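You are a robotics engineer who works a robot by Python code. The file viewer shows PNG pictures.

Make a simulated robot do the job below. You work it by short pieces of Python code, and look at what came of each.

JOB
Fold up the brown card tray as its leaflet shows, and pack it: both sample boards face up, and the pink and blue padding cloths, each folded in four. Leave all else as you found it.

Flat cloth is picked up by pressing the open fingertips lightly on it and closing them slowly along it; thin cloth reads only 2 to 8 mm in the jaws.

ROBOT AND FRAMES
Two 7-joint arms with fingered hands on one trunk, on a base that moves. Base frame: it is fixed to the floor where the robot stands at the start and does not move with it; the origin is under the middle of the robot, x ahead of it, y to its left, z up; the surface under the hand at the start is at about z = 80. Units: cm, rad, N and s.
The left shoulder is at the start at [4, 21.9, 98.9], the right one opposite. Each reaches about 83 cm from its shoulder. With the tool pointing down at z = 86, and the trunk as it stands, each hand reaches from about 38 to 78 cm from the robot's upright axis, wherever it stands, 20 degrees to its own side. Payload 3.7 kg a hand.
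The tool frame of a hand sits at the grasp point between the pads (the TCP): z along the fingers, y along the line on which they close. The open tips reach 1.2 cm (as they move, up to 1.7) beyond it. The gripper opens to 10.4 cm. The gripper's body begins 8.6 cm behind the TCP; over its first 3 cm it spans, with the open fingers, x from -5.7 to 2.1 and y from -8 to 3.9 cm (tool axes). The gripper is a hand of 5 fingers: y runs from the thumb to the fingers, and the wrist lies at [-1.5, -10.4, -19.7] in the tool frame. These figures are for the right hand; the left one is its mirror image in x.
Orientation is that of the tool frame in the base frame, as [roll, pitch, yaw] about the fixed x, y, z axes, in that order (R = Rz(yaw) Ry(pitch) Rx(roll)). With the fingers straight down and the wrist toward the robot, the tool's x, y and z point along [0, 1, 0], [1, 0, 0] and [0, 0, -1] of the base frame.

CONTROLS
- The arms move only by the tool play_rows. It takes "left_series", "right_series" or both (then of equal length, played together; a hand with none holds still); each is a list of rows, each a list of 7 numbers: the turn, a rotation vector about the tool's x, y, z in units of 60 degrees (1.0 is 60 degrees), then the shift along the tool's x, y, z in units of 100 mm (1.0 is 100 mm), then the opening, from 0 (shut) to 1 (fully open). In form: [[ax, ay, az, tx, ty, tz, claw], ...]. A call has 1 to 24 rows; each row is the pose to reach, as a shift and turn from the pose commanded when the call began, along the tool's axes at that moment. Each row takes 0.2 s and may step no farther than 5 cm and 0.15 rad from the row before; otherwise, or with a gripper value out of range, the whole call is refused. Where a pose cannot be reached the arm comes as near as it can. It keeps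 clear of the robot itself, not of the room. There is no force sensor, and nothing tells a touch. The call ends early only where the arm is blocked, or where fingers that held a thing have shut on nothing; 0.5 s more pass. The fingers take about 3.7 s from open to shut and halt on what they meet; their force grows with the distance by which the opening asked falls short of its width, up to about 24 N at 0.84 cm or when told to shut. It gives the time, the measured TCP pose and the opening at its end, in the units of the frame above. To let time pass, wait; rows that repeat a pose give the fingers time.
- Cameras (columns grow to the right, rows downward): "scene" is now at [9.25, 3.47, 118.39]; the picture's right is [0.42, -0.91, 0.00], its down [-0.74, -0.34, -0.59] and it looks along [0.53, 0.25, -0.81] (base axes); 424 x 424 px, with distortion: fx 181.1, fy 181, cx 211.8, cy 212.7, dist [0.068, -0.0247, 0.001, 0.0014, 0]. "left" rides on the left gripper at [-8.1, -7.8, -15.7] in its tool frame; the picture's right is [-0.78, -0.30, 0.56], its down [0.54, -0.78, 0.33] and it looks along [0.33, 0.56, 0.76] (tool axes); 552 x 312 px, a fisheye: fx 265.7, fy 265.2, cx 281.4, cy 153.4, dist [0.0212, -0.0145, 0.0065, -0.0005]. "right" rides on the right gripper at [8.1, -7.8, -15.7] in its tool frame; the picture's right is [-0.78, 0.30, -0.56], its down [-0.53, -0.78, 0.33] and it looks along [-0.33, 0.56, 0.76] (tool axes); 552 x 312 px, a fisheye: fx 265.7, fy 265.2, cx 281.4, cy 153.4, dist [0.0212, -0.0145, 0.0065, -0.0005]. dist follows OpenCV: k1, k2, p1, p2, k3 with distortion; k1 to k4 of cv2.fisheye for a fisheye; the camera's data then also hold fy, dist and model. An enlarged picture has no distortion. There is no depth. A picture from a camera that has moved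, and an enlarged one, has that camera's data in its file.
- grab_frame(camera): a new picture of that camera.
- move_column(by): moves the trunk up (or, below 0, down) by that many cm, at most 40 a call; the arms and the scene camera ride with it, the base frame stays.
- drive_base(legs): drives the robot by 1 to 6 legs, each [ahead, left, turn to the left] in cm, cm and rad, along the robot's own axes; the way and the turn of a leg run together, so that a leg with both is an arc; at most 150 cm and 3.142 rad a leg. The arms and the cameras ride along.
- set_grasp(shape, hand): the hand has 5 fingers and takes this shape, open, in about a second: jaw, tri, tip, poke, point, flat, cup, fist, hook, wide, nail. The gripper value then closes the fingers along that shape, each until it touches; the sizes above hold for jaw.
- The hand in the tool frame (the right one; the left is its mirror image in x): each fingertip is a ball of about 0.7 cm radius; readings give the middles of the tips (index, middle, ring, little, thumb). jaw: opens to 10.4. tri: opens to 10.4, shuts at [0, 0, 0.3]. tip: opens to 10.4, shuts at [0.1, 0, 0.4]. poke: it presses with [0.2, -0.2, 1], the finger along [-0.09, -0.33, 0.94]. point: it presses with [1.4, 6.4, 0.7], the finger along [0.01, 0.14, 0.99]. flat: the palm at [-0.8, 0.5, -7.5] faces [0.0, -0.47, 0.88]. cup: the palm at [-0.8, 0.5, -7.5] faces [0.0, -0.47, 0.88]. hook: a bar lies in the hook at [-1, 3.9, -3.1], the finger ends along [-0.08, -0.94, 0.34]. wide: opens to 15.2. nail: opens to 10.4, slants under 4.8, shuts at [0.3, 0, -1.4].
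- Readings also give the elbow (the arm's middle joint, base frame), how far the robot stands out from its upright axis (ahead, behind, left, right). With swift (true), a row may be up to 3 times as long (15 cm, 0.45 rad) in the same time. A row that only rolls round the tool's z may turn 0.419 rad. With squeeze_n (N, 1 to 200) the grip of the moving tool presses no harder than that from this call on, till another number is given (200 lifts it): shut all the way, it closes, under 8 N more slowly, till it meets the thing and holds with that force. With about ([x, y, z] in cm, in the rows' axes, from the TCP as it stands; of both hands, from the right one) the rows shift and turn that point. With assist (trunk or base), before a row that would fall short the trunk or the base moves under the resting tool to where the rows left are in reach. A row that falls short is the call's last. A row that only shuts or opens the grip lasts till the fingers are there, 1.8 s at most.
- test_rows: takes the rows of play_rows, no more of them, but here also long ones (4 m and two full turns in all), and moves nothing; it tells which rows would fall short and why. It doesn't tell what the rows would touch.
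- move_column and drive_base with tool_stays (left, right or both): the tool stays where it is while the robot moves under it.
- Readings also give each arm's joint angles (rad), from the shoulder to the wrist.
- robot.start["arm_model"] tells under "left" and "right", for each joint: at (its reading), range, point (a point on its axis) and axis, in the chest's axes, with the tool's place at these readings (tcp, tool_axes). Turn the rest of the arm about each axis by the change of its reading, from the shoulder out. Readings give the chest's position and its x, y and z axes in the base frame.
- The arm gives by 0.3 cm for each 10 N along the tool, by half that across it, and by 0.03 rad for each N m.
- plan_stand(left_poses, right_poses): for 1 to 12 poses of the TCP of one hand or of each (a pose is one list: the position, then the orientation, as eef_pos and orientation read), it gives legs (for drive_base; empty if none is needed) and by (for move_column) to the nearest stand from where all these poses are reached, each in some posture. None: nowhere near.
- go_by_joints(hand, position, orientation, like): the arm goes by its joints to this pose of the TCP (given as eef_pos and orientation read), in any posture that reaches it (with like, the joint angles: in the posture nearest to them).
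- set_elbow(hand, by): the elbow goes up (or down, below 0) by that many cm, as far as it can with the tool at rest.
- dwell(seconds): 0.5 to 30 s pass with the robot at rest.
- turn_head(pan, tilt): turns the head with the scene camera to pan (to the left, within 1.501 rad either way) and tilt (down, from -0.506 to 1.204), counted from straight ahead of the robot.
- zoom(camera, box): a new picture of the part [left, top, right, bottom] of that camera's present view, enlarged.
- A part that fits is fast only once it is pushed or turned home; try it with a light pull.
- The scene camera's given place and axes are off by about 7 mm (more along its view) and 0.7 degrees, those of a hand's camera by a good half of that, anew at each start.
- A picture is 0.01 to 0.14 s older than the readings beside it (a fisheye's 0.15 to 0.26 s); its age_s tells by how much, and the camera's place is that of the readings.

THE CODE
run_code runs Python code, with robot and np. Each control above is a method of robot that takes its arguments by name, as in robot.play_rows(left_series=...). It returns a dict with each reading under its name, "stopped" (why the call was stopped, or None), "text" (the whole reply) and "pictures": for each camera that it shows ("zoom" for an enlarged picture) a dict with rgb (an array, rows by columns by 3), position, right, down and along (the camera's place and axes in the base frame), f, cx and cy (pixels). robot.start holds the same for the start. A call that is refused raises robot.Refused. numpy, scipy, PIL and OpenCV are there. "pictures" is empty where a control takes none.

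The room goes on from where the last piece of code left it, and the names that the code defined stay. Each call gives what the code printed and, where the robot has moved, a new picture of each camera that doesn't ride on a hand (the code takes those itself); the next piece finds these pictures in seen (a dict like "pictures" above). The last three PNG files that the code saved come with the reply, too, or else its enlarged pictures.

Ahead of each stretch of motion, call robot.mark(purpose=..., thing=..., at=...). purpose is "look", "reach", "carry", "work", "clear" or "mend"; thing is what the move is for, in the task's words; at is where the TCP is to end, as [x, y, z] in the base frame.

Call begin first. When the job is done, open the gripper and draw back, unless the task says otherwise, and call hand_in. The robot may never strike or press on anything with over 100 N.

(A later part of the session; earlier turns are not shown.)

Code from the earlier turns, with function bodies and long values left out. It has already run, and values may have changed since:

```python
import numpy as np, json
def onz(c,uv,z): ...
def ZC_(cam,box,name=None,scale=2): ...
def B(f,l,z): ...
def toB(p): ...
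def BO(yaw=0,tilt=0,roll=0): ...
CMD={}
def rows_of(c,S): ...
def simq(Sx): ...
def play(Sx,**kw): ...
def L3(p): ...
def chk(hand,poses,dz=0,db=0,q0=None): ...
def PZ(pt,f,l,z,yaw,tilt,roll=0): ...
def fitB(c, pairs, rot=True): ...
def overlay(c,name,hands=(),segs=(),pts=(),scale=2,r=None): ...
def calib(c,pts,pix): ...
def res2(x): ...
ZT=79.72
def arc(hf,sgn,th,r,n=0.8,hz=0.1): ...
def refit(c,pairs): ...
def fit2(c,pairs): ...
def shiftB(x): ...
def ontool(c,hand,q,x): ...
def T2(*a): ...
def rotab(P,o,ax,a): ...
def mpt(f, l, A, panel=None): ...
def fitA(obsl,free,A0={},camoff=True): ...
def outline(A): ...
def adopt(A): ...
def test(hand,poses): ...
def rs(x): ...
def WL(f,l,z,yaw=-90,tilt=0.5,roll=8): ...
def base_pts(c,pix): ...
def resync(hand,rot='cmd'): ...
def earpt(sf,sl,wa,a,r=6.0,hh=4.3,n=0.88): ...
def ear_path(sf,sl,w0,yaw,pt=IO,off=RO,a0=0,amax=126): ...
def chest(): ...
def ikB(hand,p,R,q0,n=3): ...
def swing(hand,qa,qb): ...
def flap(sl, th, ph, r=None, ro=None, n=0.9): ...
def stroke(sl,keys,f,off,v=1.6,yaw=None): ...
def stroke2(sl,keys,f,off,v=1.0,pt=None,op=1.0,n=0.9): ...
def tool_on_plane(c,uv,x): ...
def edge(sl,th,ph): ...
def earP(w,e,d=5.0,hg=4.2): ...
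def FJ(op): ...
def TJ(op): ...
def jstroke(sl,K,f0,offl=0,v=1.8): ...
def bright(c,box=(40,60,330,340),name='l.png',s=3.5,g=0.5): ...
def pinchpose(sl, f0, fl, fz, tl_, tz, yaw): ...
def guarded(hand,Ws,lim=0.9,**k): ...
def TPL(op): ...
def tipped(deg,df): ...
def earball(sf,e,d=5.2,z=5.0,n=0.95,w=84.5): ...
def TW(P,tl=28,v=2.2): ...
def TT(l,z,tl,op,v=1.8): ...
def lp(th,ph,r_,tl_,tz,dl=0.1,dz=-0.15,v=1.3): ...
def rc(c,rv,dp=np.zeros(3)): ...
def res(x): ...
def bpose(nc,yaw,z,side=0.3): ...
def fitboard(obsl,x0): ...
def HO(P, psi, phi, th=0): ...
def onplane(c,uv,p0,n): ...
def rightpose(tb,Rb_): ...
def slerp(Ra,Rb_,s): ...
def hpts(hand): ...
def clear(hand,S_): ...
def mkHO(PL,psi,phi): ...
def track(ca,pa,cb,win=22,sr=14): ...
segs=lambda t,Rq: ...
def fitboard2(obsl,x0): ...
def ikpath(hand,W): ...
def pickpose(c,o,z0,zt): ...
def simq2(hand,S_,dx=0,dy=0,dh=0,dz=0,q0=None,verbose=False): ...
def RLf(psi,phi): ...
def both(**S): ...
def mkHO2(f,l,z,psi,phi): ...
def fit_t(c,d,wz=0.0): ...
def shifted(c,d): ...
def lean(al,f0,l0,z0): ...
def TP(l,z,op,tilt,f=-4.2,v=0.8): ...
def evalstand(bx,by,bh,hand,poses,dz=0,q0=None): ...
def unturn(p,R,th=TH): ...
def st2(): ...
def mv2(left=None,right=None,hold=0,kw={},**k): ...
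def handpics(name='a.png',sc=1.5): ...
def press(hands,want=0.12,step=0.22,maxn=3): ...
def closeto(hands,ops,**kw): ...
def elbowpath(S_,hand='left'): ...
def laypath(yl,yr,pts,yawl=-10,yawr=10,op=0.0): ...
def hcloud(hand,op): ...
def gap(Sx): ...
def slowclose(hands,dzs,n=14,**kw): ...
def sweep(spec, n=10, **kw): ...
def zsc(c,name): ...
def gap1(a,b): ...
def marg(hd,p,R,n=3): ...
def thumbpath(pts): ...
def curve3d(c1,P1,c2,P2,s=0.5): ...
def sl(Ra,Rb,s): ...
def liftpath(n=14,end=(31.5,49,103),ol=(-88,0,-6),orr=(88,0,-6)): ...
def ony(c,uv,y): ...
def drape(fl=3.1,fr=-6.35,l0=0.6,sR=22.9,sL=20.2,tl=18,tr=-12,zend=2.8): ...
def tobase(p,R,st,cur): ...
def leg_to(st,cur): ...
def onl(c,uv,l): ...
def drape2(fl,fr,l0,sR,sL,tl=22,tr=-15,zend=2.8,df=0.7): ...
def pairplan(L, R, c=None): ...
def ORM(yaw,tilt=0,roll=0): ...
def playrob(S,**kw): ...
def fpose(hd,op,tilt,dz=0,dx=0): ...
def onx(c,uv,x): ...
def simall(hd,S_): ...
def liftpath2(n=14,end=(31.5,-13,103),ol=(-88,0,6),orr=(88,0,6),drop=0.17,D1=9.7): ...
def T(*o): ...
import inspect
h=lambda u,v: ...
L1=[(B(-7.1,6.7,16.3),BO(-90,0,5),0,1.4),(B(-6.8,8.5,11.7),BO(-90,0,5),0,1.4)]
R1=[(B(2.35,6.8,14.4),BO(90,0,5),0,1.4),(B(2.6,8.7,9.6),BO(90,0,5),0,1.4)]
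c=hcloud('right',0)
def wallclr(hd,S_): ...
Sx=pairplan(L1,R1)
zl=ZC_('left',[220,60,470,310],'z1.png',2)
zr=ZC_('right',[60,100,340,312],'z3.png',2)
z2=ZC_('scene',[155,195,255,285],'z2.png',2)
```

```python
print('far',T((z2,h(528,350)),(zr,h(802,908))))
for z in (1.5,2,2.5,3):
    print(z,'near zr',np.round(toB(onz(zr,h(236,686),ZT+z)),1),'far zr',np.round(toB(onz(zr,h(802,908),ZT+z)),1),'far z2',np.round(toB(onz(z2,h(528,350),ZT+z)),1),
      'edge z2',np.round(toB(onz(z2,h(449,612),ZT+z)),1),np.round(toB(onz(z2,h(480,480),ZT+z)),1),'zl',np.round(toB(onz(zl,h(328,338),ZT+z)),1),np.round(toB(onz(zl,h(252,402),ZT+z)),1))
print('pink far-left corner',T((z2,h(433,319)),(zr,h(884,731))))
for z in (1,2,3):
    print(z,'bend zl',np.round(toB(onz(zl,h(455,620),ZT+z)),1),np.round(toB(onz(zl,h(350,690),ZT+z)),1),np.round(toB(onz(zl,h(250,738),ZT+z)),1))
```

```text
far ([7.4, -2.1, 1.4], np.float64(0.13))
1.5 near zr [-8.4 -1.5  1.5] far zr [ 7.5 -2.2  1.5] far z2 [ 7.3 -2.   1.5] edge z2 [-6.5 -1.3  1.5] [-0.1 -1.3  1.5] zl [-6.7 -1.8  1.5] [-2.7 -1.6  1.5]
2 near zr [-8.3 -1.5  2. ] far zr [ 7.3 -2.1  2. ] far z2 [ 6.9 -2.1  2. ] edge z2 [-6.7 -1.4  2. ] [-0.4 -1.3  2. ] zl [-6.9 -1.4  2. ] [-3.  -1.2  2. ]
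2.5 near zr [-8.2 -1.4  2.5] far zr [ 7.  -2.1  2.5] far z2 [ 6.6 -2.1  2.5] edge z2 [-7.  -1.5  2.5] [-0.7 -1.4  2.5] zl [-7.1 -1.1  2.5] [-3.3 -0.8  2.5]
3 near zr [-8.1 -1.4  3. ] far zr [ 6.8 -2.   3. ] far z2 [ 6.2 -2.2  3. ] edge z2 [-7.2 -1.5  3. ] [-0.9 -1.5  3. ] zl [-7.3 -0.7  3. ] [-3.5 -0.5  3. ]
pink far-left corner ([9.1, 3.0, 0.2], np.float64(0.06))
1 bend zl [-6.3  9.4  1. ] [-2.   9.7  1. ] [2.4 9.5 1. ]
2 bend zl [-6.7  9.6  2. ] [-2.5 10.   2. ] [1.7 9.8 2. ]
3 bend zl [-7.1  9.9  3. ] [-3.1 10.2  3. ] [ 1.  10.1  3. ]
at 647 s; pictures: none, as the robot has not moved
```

```python
L2=[(B(-6.6,6.0,9.8),BO(-90,-6,4),0,1.2),(B(-6.4,3.3,7.1),BO(-90,-12,2.5),0,1.2),(B(-6.3,1.0,4.5),BO(-90,-15,1.5),0,1.1)]
R2=[(B(2.75,6.7,8.1),BO(90,8,4),0,1.2),(B(2.85,4.7,6.2),BO(90,17,2.5),0,1.2),(B(2.9,3.1,4.4),BO(90,22,1.5),0,1.1)]
Sx=pairplan(L2,R2)
print(len(Sx['left']),'gap',gap(Sx))
r=robot.test_rows(left_series=rows_of(CMD['left'],Sx['left']),right_series=rows_of(CMD['right'],Sx['right'])); print(r['text'][:60])
if 'every row is in reach' in r['text'] and min(gap(Sx))>=1:
    robot.mark(purpose='work',thing='blue padding cloth',at=[float(x) for x in L2[-1][0]])
    print(play(Sx))
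    st2()
    zl=ZC_('left',[220,60,470,310],'z1.png',2)
    zr=ZC_('right',[60,60,340,312],'z3.png',2)
    z2=ZC_('scene',[155,195,255,285],'z2.png',2)
```

```text
9 gap [2.4, 2.3, 2.3, 2.2, 2.1, 1.9, 1.8, 1.6, 1.5]
every row is in reach
left fingertips at the last pose, as n
True
left t 653.7 [33.02 21.34 84.23] dev [0.07 0.08 0.01] w 0.43 elbow [29.0, 52.39, 116.9] q [ 1.49  0.44 -1.92  1.7   1.64 -0.86 -0.6 ]
    tips [[32.15, 20.8, 83.62], [33.85, 20.45, 83.77], [35.43, 20.13, 84.26], [33.14, 21.48, 84.34]]
right t 653.7 [42.39 20.44 84.11] dev [ 0.05  0.11 -0.01] w 0.0 elbow [16.41, -14.82, 103.99] q [ 0.98  0.47 -1.33  1.36  1.88 -0.62 -0.97]
    tips [[42.39, 21.03, 83.88], [43.54, 20.41, 83.76], [45.02, 19.56, 83.82], [42.35, 19.9, 83.48]]
at 656 s; pictures: scene, z1.png, z3.png, z2.png
```

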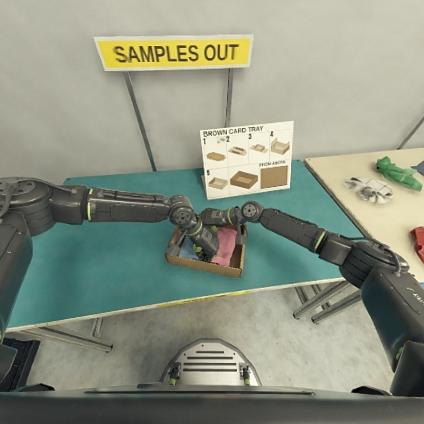

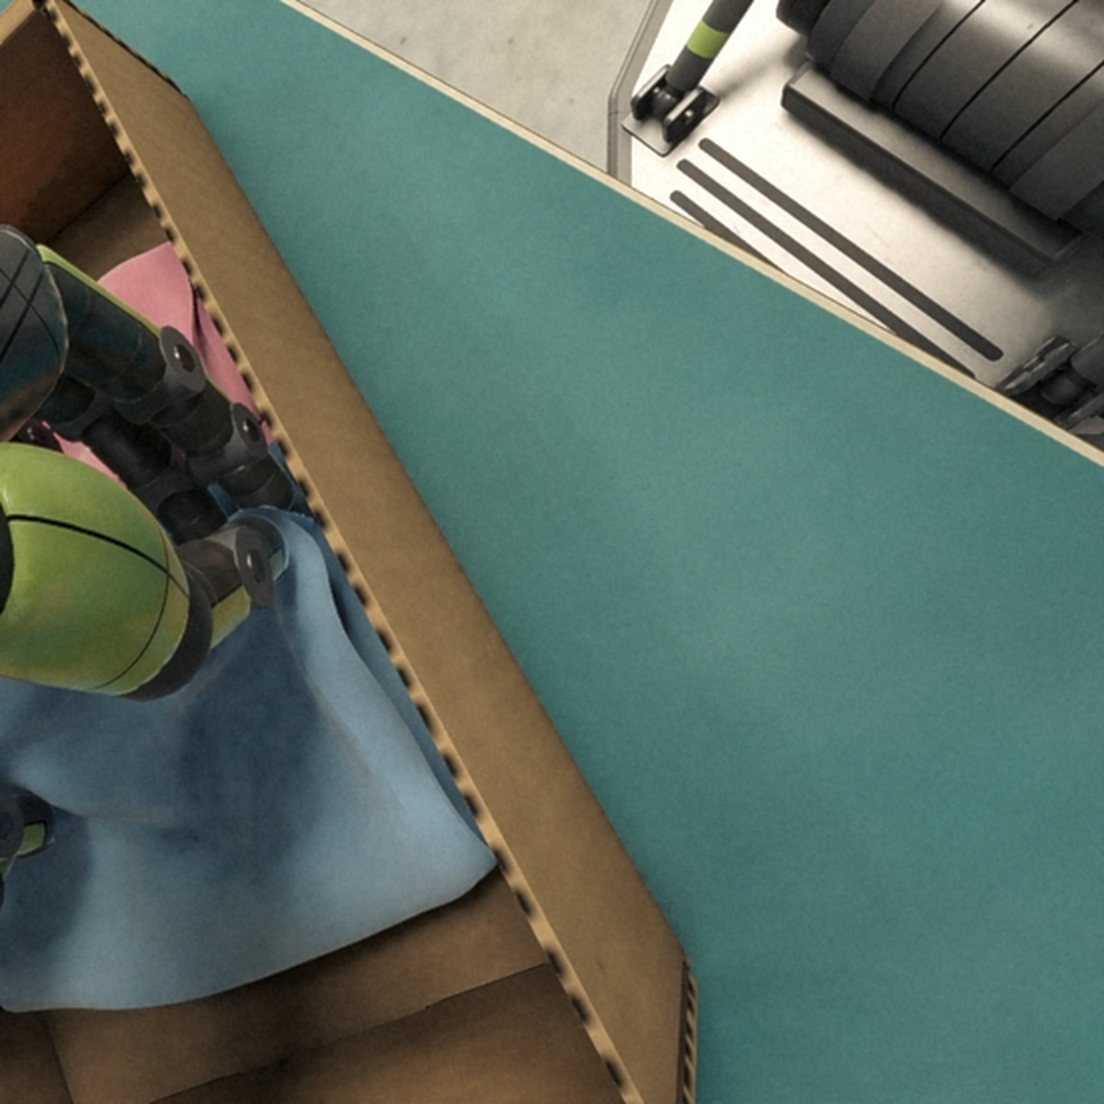

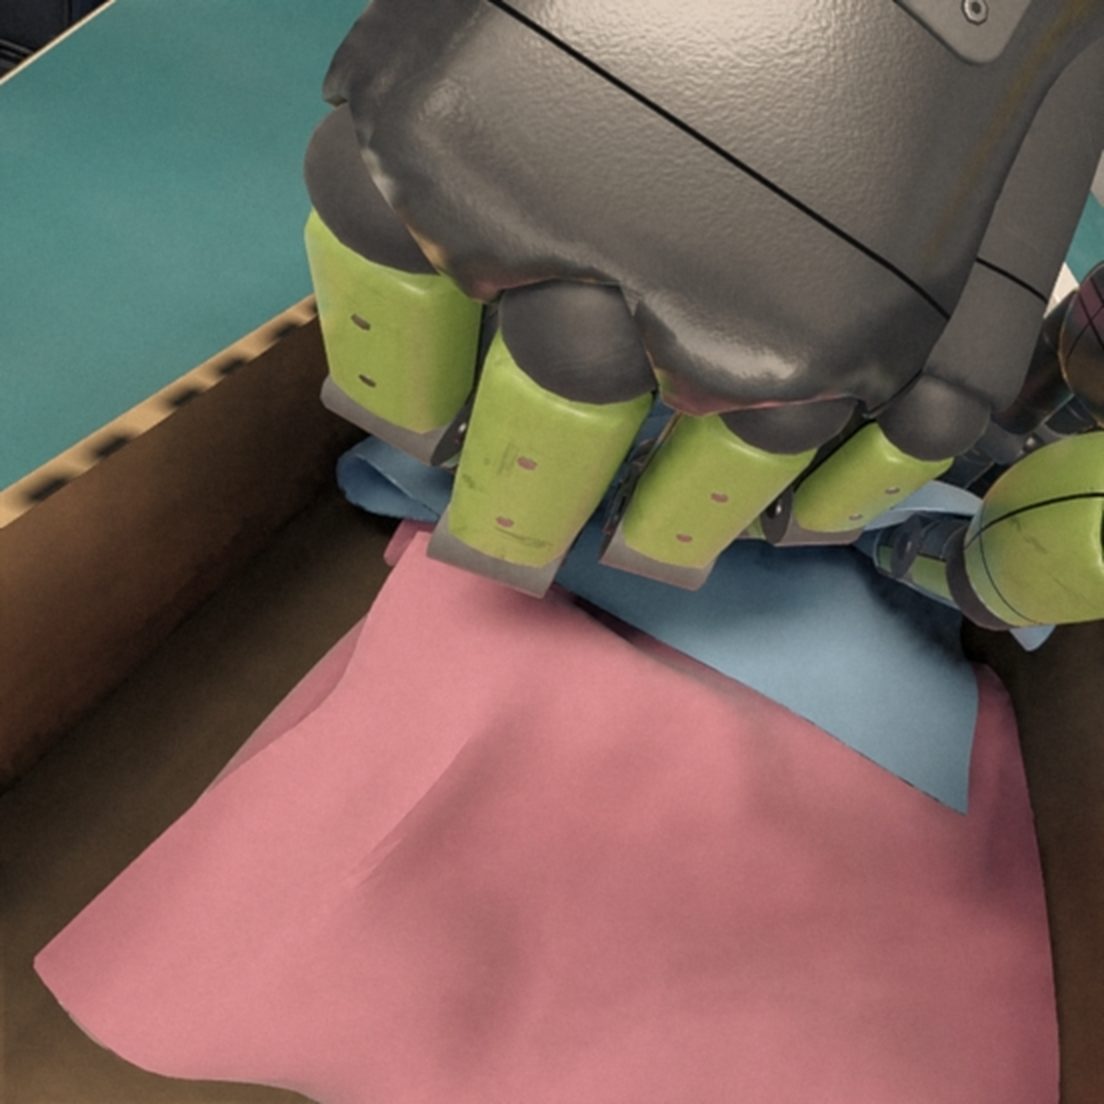

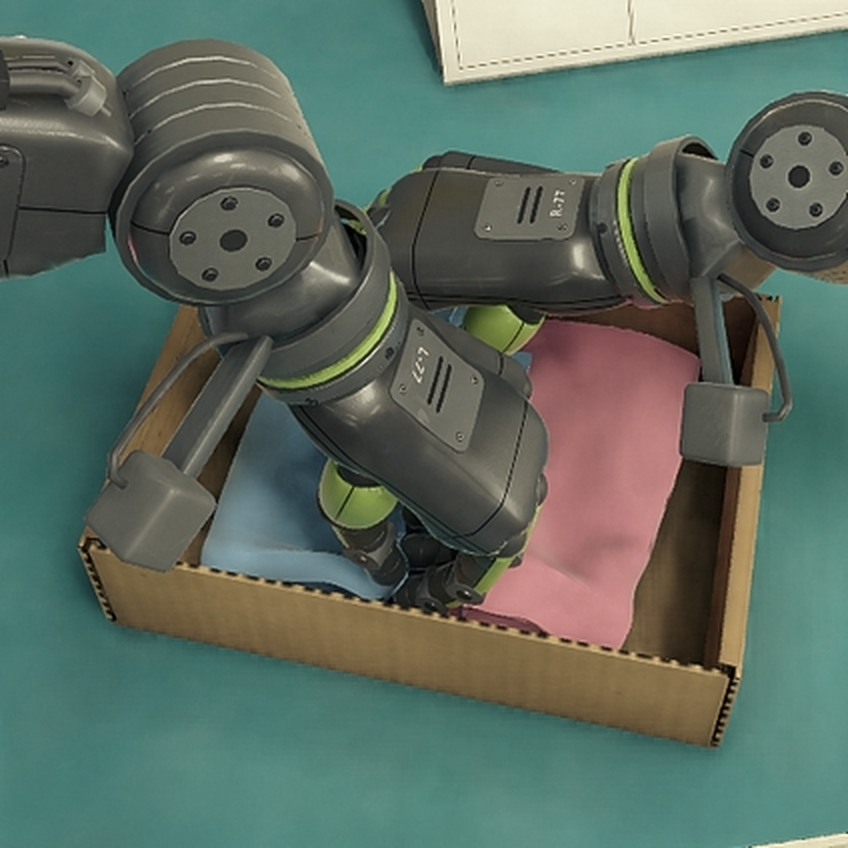

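```python
for z in (1,1.5,2,2.5):
    print(z,'zl',[np.round(toB(onz(zl,h(*uv),ZT+z)),1).tolist() for uv in [(497,860),(400,925),(200,998),(10,1008)]],'z2',[np.round(toB(onz(z2,h(*uv),ZT+z)),1).tolist() for uv in [(203,560),(230,470),(265,395)]])
for z in (1.5,2,2.5):
    print(z,'edge zr',[np.round(toB(onz(zr,h(*uv),ZT+z)),1).tolist() for uv in [(345,490),(600,608),(800,718),(966,813)]])
zl2=ZC_('left',[200,130,330,260],'z1.png',2)
zr2=ZC_('right',[210,130,360,280],'z3.png',2)
```

```text
1 zl [[-6.6, 9.4, 1.0], [-3.7, 9.9, 1.0], [2.5, 9.8, 1.0], [9.1, 8.3, 1.0]] z2 [[-6.1, 9.5, 1.0], [-1.7, 9.8, 1.0], [2.5, 9.4, 1.0]]
1.5 zl [[-6.8, 9.3, 1.5], [-3.9, 9.8, 1.5], [2.1, 9.7, 1.5], [8.5, 8.2, 1.5]] z2 [[-6.4, 9.4, 1.5], [-1.9, 9.6, 1.5], [2.2, 9.3, 1.5]]
2 zl [[-7.0, 9.2, 2.0], [-4.2, 9.7, 2.0], [1.7, 9.6, 2.0], [8.0, 8.1, 2.0]] z2 [[-6.6, 9.2, 2.0], [-2.2, 9.5, 2.0], [1.9, 9.1, 2.0]]
2.5 zl [[-7.2, 9.1, 2.5], [-4.5, 9.6, 2.5], [1.3, 9.5, 2.5], [7.4, 8.0, 2.5]] z2 [[-6.9, 9.1, 2.5], [-2.5, 9.3, 2.5], [1.6, 9.0, 2.5]]
1.5 edge zr [[-8.2, -1.1, 1.5], [-2.9, -1.2, 1.5], [2.3, -1.6, 1.5], [7.4, -2.1, 1.5]]
2 edge zr [[-8.1, -1.4, 2.0], [-3.0, -1.5, 2.0], [2.1, -1.9, 2.0], [7.0, -2.4, 2.0]]
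2.5 edge zr [[-7.9, -1.7, 2.5], [-3.0, -1.8, 2.5], [1.9, -2.2, 2.5], [6.6, -2.6, 2.5]]
at 661 s; pictures: z1.png, z3.png
```

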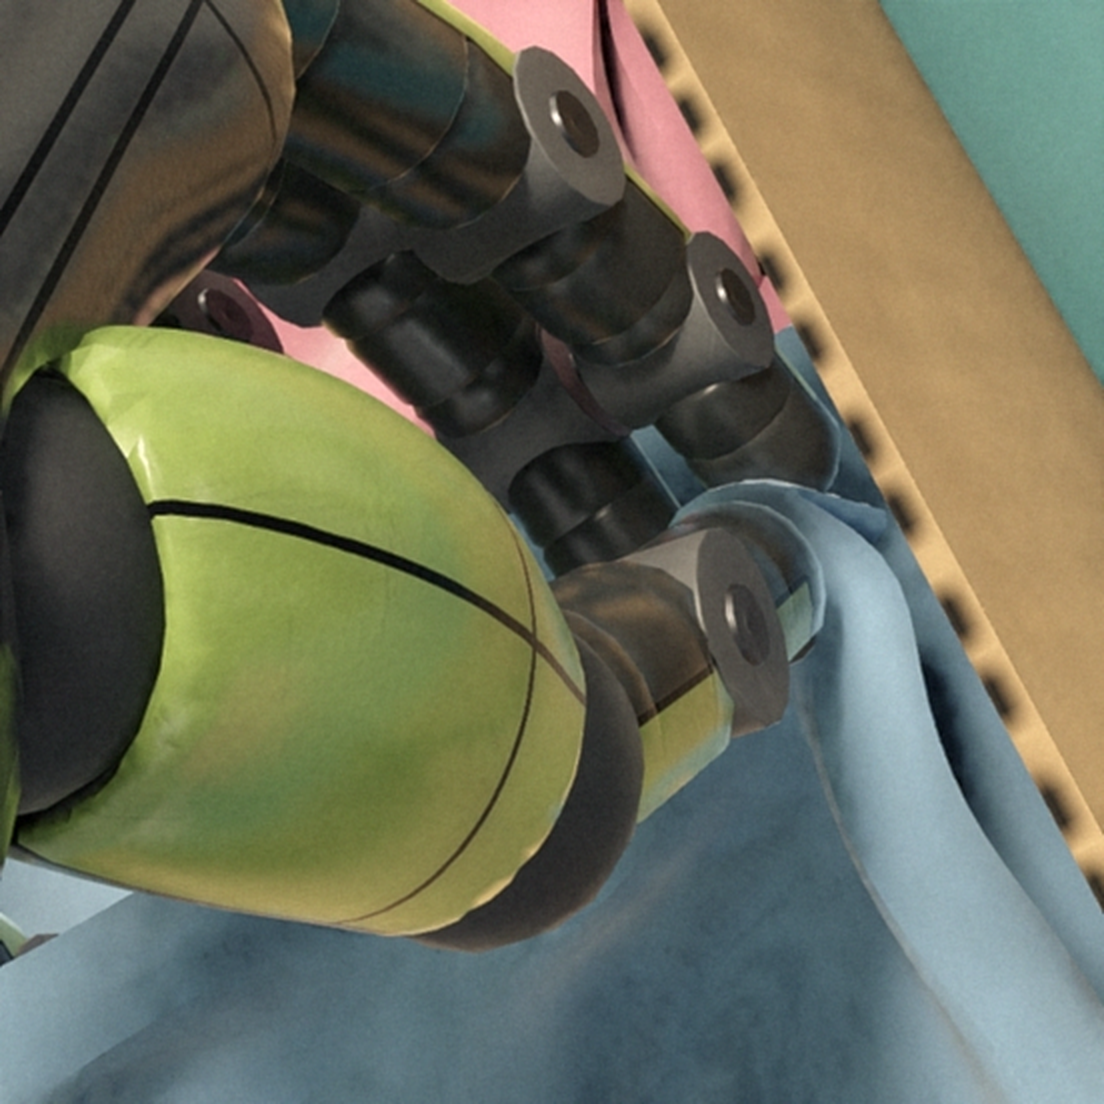

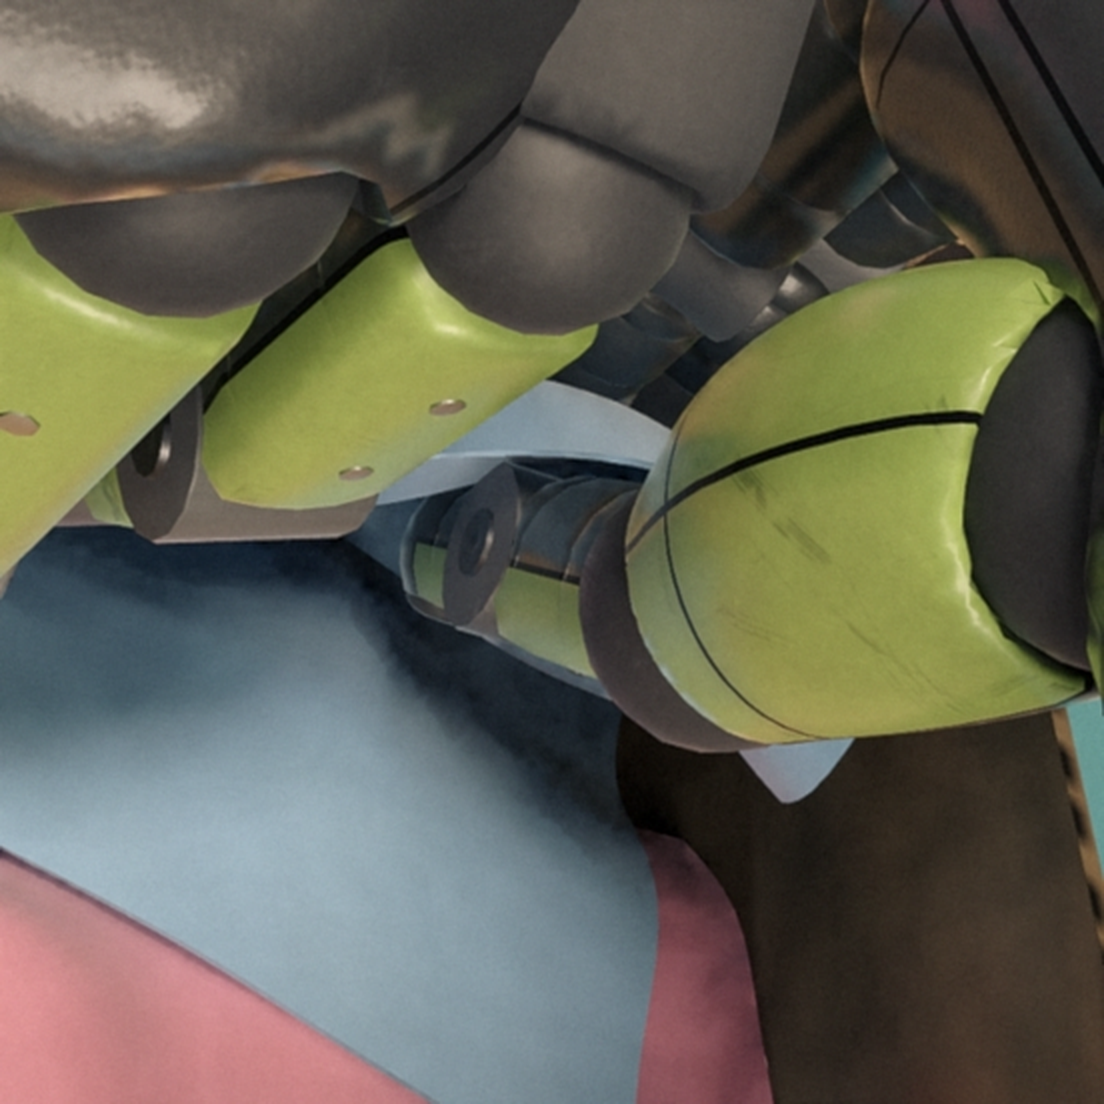

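```python
L3=[(B(-6.3,0.9,4.55),BO(-90,-15,1.5),0.16,0.6),(B(-6.3,-0.8,5.2),BO(-90,-15,1.5),0.4,0.8)]
R3=[(B(2.9,2.9,4.5),BO(90,22,1.5),0.16,0.6),(B(2.9,-0.6,4.9),BO(90,22,1.5),0.4,0.8)]
Sx=pairplan(L3,R3)
print(len(Sx['left']),'gap',gap(Sx))
for hd in Sx: print(hd,wallclr(hd,Sx[hd]))
r=robot.test_rows(left_series=rows_of(CMD['left'],Sx['left']),right_series=rows_of(CMD['right'],Sx['right'])); print(r['text'][:60])
if 'every row is in reach' in r['text'] and min(gap(Sx))>=1:
    robot.mark(purpose='clear',thing='blue padding cloth',at=[float(x) for x in L3[-1][0]])
    print(play(Sx))
    st2()
    zl=ZC_('left',[150,60,400,310],'z1.png',2)
    zr=ZC_('right',[120,90,380,312],'z3.png',2)
    z2=ZC_('scene',[155,195,255,285],'z2.png',2)
```

```text
8 gap [1.5, 1.5, 1.5, 1.4, 1.3, 1.2, 1.2, 1.1]
left [(-0.5, 3.6), (-0.5, 3.6), (-0.5, 3.5), (-0.5, 3.6), (-0.4, 3.6), (-0.4, 3.7), (-0.4, 3.8), (-0.4, 3.8)]
right [(0.2, 3.2), (0.2, 3.2), (0.2, 3.1), (0.2, 3.1), (0.2, 3.1), (0.2, 3.0), (0.2, 3.0), (0.2, 3.0)]
every row is in reach
left fingertips at the last pose, as n
True
left t 668.1 [32.45 19.62 84.94] dev [0.07 0.07 0.02] w 3.89 elbow [29.29, 51.08, 117.19] q [ 1.5   0.39 -1.91  1.7   1.64 -0.87 -0.55]
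    tips [[31.14, 17.39, 83.78], [32.71, 16.75, 83.87], [34.23, 16.2, 84.22], [33.36, 22.25, 85.37]]
right t 668.1 [41.24 16.91 84.64] dev [0.07 0.09 0.02] w 4.15 elbow [14.7, -17.48, 104.6] q [ 0.96  0.58 -1.31  1.44  1.93 -0.64 -1.01]
    tips [[41.48, 19.68, 85.3], [43.19, 19.15, 85.27], [44.69, 18.51, 85.61], [40.45, 14.6, 83.24]]
at 668 s; pictures: scene, z1.png, z3.png, z2.png
```

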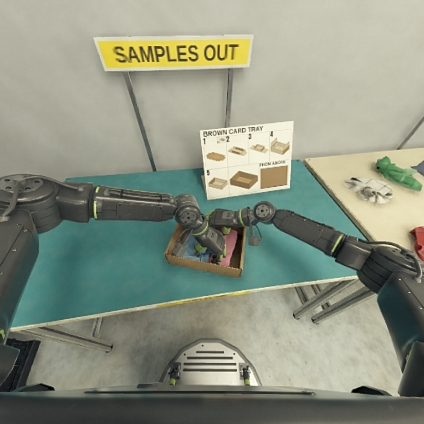

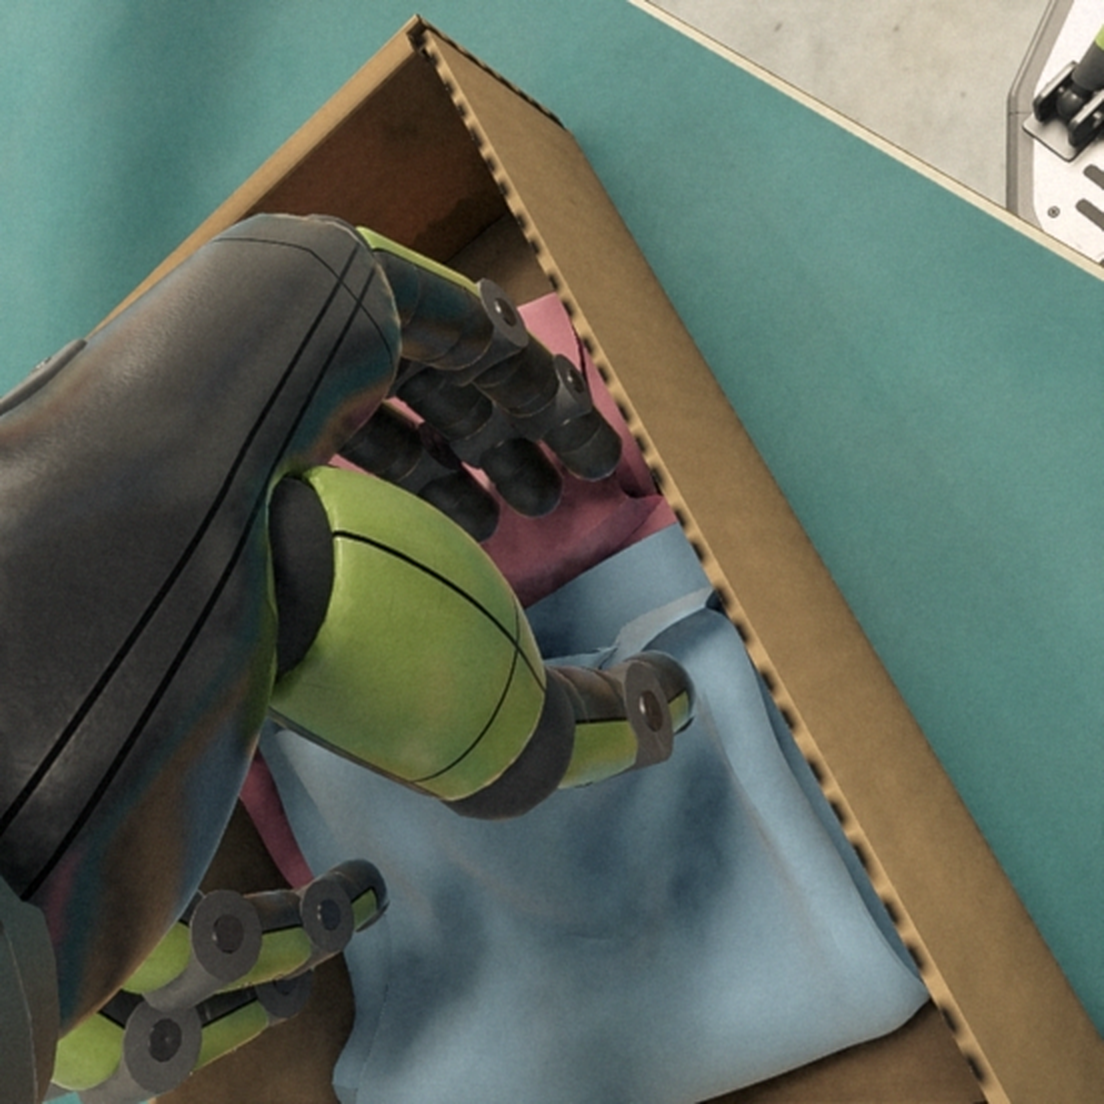

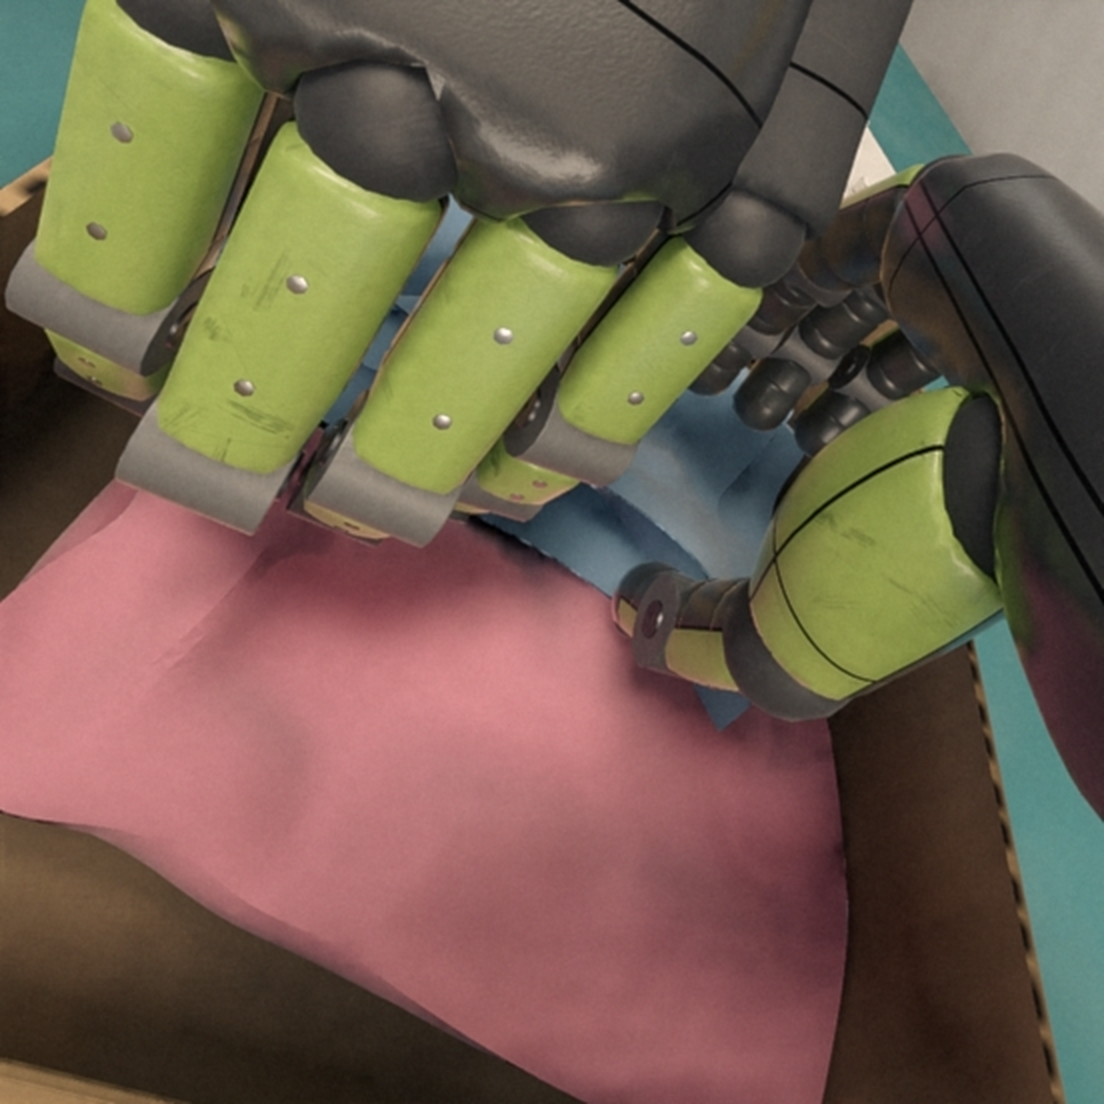

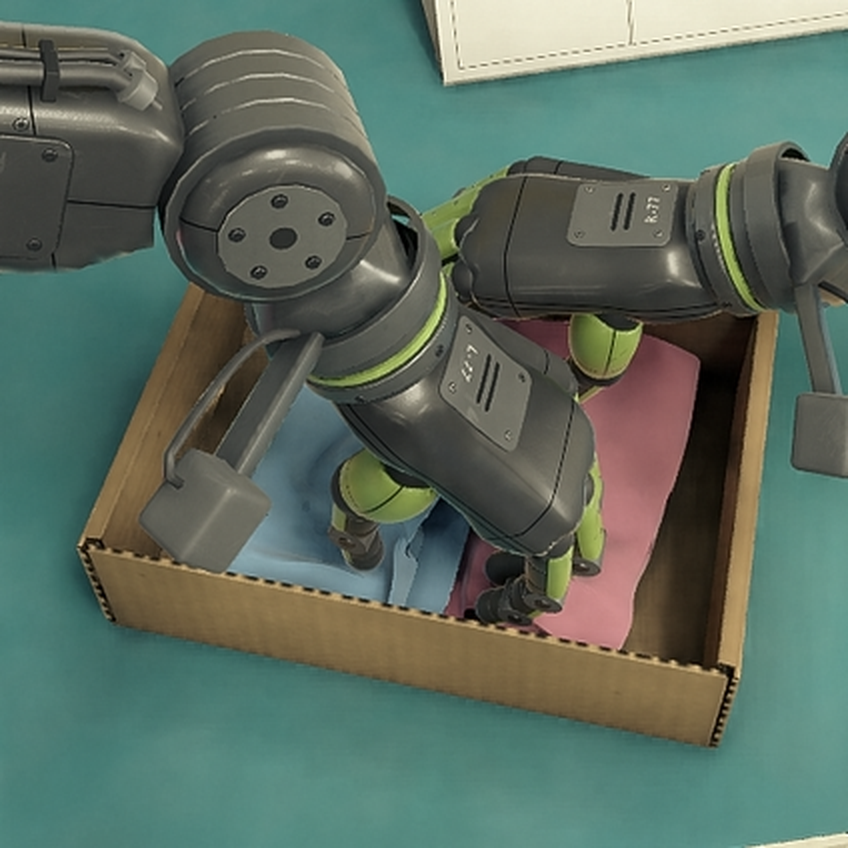

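```python
for z in (2,2.5,3,3.5):
    print(z,'top zl',[np.round(toB(onz(zl,h(*uv),ZT+z)),1).tolist() for uv in [(712,590),(622,628),(550,660)]],'z2',[np.round(toB(onz(z2,h(*uv),ZT+z)),1).tolist() for uv in [(408,600),(418,565),(420,525)]])
for z in (1.5,2,2.5):
    print(z,'low zl',[np.round(toB(onz(zl,h(*uv),ZT+z)),1).tolist() for uv in [(680,527),(530,605)]],'z2',[np.round(toB(onz(z2,h(*uv),ZT+z)),1).tolist() for uv in [(445,612),(468,530)]])
    print(z,'zr top',[np.round(toB(onz(zr,h(*uv),ZT+z+0.5)),1).tolist() for uv in [(610,490),(660,525),(708,578)]],'low',[np.round(toB(onz(zr,h(*uv),ZT+z)),1).tolist() for uv in [(480,520),(610,595),(722,728)]])
zl2=ZC_('left',[250,160,350,260],'z1.png',2)
z22=ZC_('scene',[190,245,225,275],'z2.png',2)
```

```text
2 top zl [[-6.9, 0.5, 2.0], [-4.5, 0.2, 2.0], [-2.3, 0.0, 2.0]] z2 [[-6.5, 0.3, 2.0], [-4.9, 0.2, 2.0], [-3.1, 0.6, 2.0]]
2.5 top zl [[-7.1, 0.6, 2.5], [-4.7, 0.3, 2.5], [-2.6, 0.1, 2.5]] z2 [[-6.8, 0.2, 2.5], [-5.2, 0.2, 2.5], [-3.3, 0.5, 2.5]]
3 top zl [[-7.3, 0.6, 3.0], [-5.0, 0.4, 3.0], [-2.9, 0.2, 3.0]] z2 [[-7.0, 0.1, 3.0], [-5.4, 0.1, 3.0], [-3.6, 0.4, 3.0]]
3.5 top zl [[-7.5, 0.7, 3.5], [-5.2, 0.4, 3.5], [-3.2, 0.2, 3.5]] z2 [[-7.3, 0.0, 3.5], [-5.7, 0.0, 3.5], [-3.9, 0.4, 3.5]]
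1.5 low zl [[-6.8, -1.2, 1.5], [-2.2, -1.5, 1.5]] z2 [[-6.5, -1.3, 1.5], [-2.6, -1.4, 1.5]]
1.5 zr top [[2.4, 0.9, 2.0], [3.9, 0.7, 2.0], [5.5, -0.1, 2.0]] low [[-0.3, -1.3, 1.5], [3.2, -1.5, 1.5], [6.6, -3.3, 1.5]]
2 low zl [[-7.0, -1.1, 2.0], [-2.5, -1.4, 2.0]] z2 [[-6.7, -1.4, 2.0], [-2.9, -1.5, 2.0]]
2 zr top [[2.2, 0.4, 2.5], [3.6, 0.2, 2.5], [5.2, -0.6, 2.5]] low [[-0.4, -1.7, 2.0], [2.9, -1.9, 2.0], [6.2, -3.7, 2.0]]
2.5 low zl [[-7.1, -1.0, 2.5], [-2.8, -1.3, 2.5]] z2 [[-7.0, -1.4, 2.5], [-3.1, -1.5, 2.5]]
2.5 zr top [[1.9, -0.1, 3.0], [3.4, -0.3, 3.0], [4.8, -1.0, 3.0]] low [[-0.5, -2.1, 2.5], [2.7, -2.3, 2.5], [5.8, -4.0, 2.5]]
at 668 s; pictures: z1.png, z2.png
```

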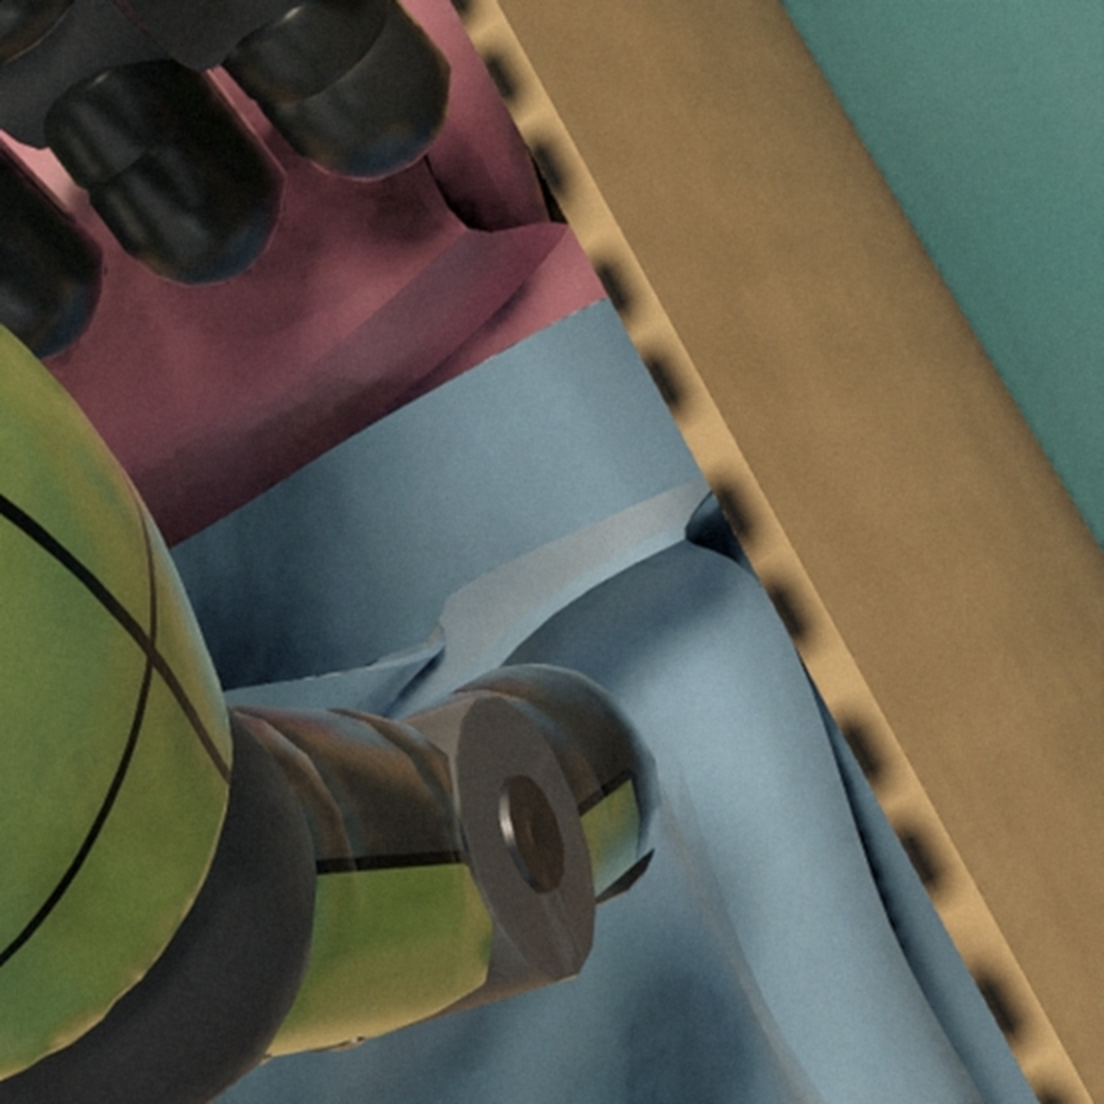

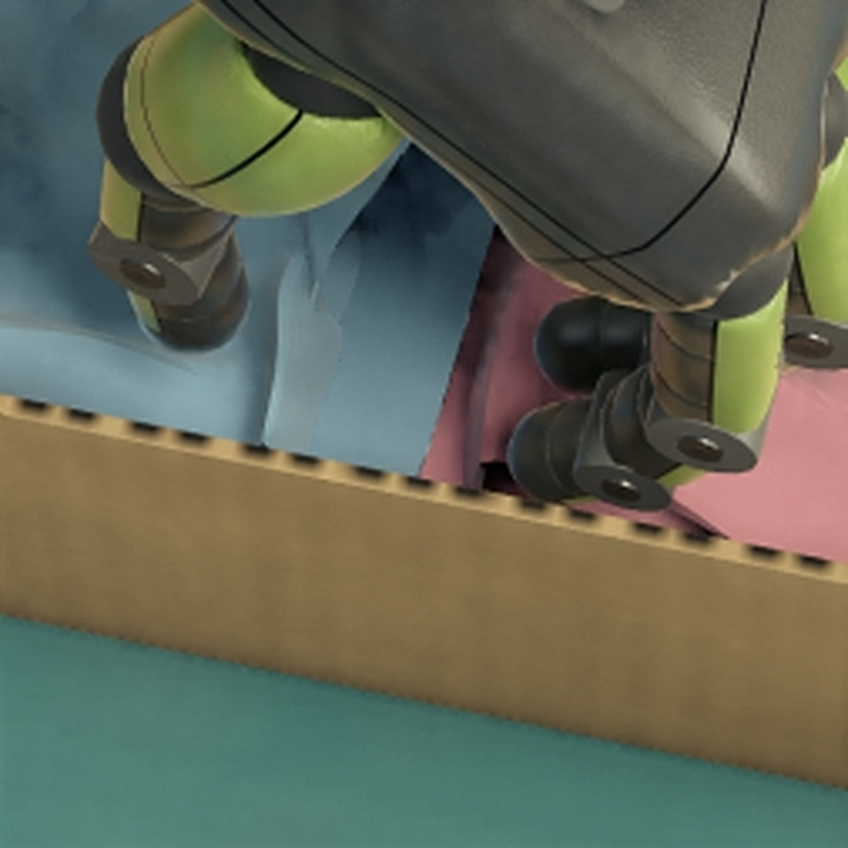

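```python
L4=[(B(-6.5,-0.6,9.3),BO(-90,-13,2.5),0.42,1.6),(B(-7.3,0.8,13.5),BO(-90,-8,5),0.5,1.8),(B(-8.2,5.0,16.5),BO(-90,-2,5),0.62,2.2),(B(-9.0,11.0,18.0),BO(-90,0,5),0.78,2.4)]
R4=[(B(3.0,-0.7,9.2),BO(90,19,2.5),0.42,1.6),(B(3.7,-1.8,13.5),BO(90,12,5),0.5,1.8),(B(3.8,-6.0,16.5),BO(90,4,5),0.62,2.2),(B(3.0,-12.0,18.0),BO(90,0,5),0.78,2.4)]
Sx=pairplan(L4,R4)
print(len(Sx['left']),'gap',gap(Sx))
for hd in Sx: print(hd,wallclr(hd,Sx[hd]))
simq(Sx)
r=robot.test_rows(left_series=rows_of(CMD['left'],Sx['left']),right_series=rows_of(CMD['right'],Sx['right'])); print(r['text'][:60])
if 'every row is in reach' in r['text'] and min(gap(Sx))>=1:
    robot.mark(purpose='clear',thing='blue padding cloth',at=[float(x) for x in L4[-1][0]])
    print(play(Sx))
    st2()
    zl=ZC_('left',[150,20,440,310],'z1.png',2)
    zr=ZC_('right',[120,20,410,310],'z3.png',2)
    z2=ZC_('scene',[155,195,255,285],'z2.png',2)
```

```text
12 gap [1.3, 1.5, 1.7, 2.5, 3.4, 4.1, 3.3, 3.4, 4.4, 6.0, 8.8, 12.0]
left [(-0.5, 5.2), (-0.4, 6.6), (1.0, 8.0), (2.4, 9.4), (3.8, 10.8), (5.3, 12.3), (6.4, 13.4), (7.5, 14.5), (8.7, 15.6), (9.2, 16.1), (9.8, 16.7), (10.4, 17.2)]
right [(0.2, 4.5), (1.1, 6.0), (2.4, 7.4), (3.6, 8.9), (4.9, 10.5), (6.1, 12.0), (7.0, 13.1), (7.9, 14.3), (8.7, 15.4), (9.0, 16.0), (9.6, 16.5), (10.0, 16.9)]
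left 12 min margin 0.54 at 9 [ 1.3   0.95 -1.31  1.93  1.88 -1.17 -0.93]
right 12 min margin 0.75 at 11 [ 1.24  0.76 -1.18  1.67  1.73 -1.22 -0.53]
every row is in reach
left fingertips at the last pose, as n
True
left t 671.5 [33.53 31.75 97.78] dev [-0.02  0.15  0.06] w 8.38 elbow [20.9, 66.6, 120.12] q [ 1.59  0.96 -1.67  1.93  2.02 -1.01 -0.99]
    tips [[31.52, 27.4, 97.26], [33.11, 26.82, 97.4], [34.5, 26.33, 97.98], [35.04, 36.38, 97.5]]
right t 671.5 [37.66  6.04 97.71] dev [ 0.01  0.06 -0.01] w 7.95 elbow [14.2, -23.3, 116.49] q [ 1.41  0.8  -1.43  1.67  1.87 -1.09 -0.57]
    tips [[38.59, 10.73, 97.5], [40.15, 10.16, 97.23], [41.85, 9.67, 97.41], [36.06, 1.39, 97.35]]
at 672 s; pictures: scene, z1.png, z3.png, z2.png
```

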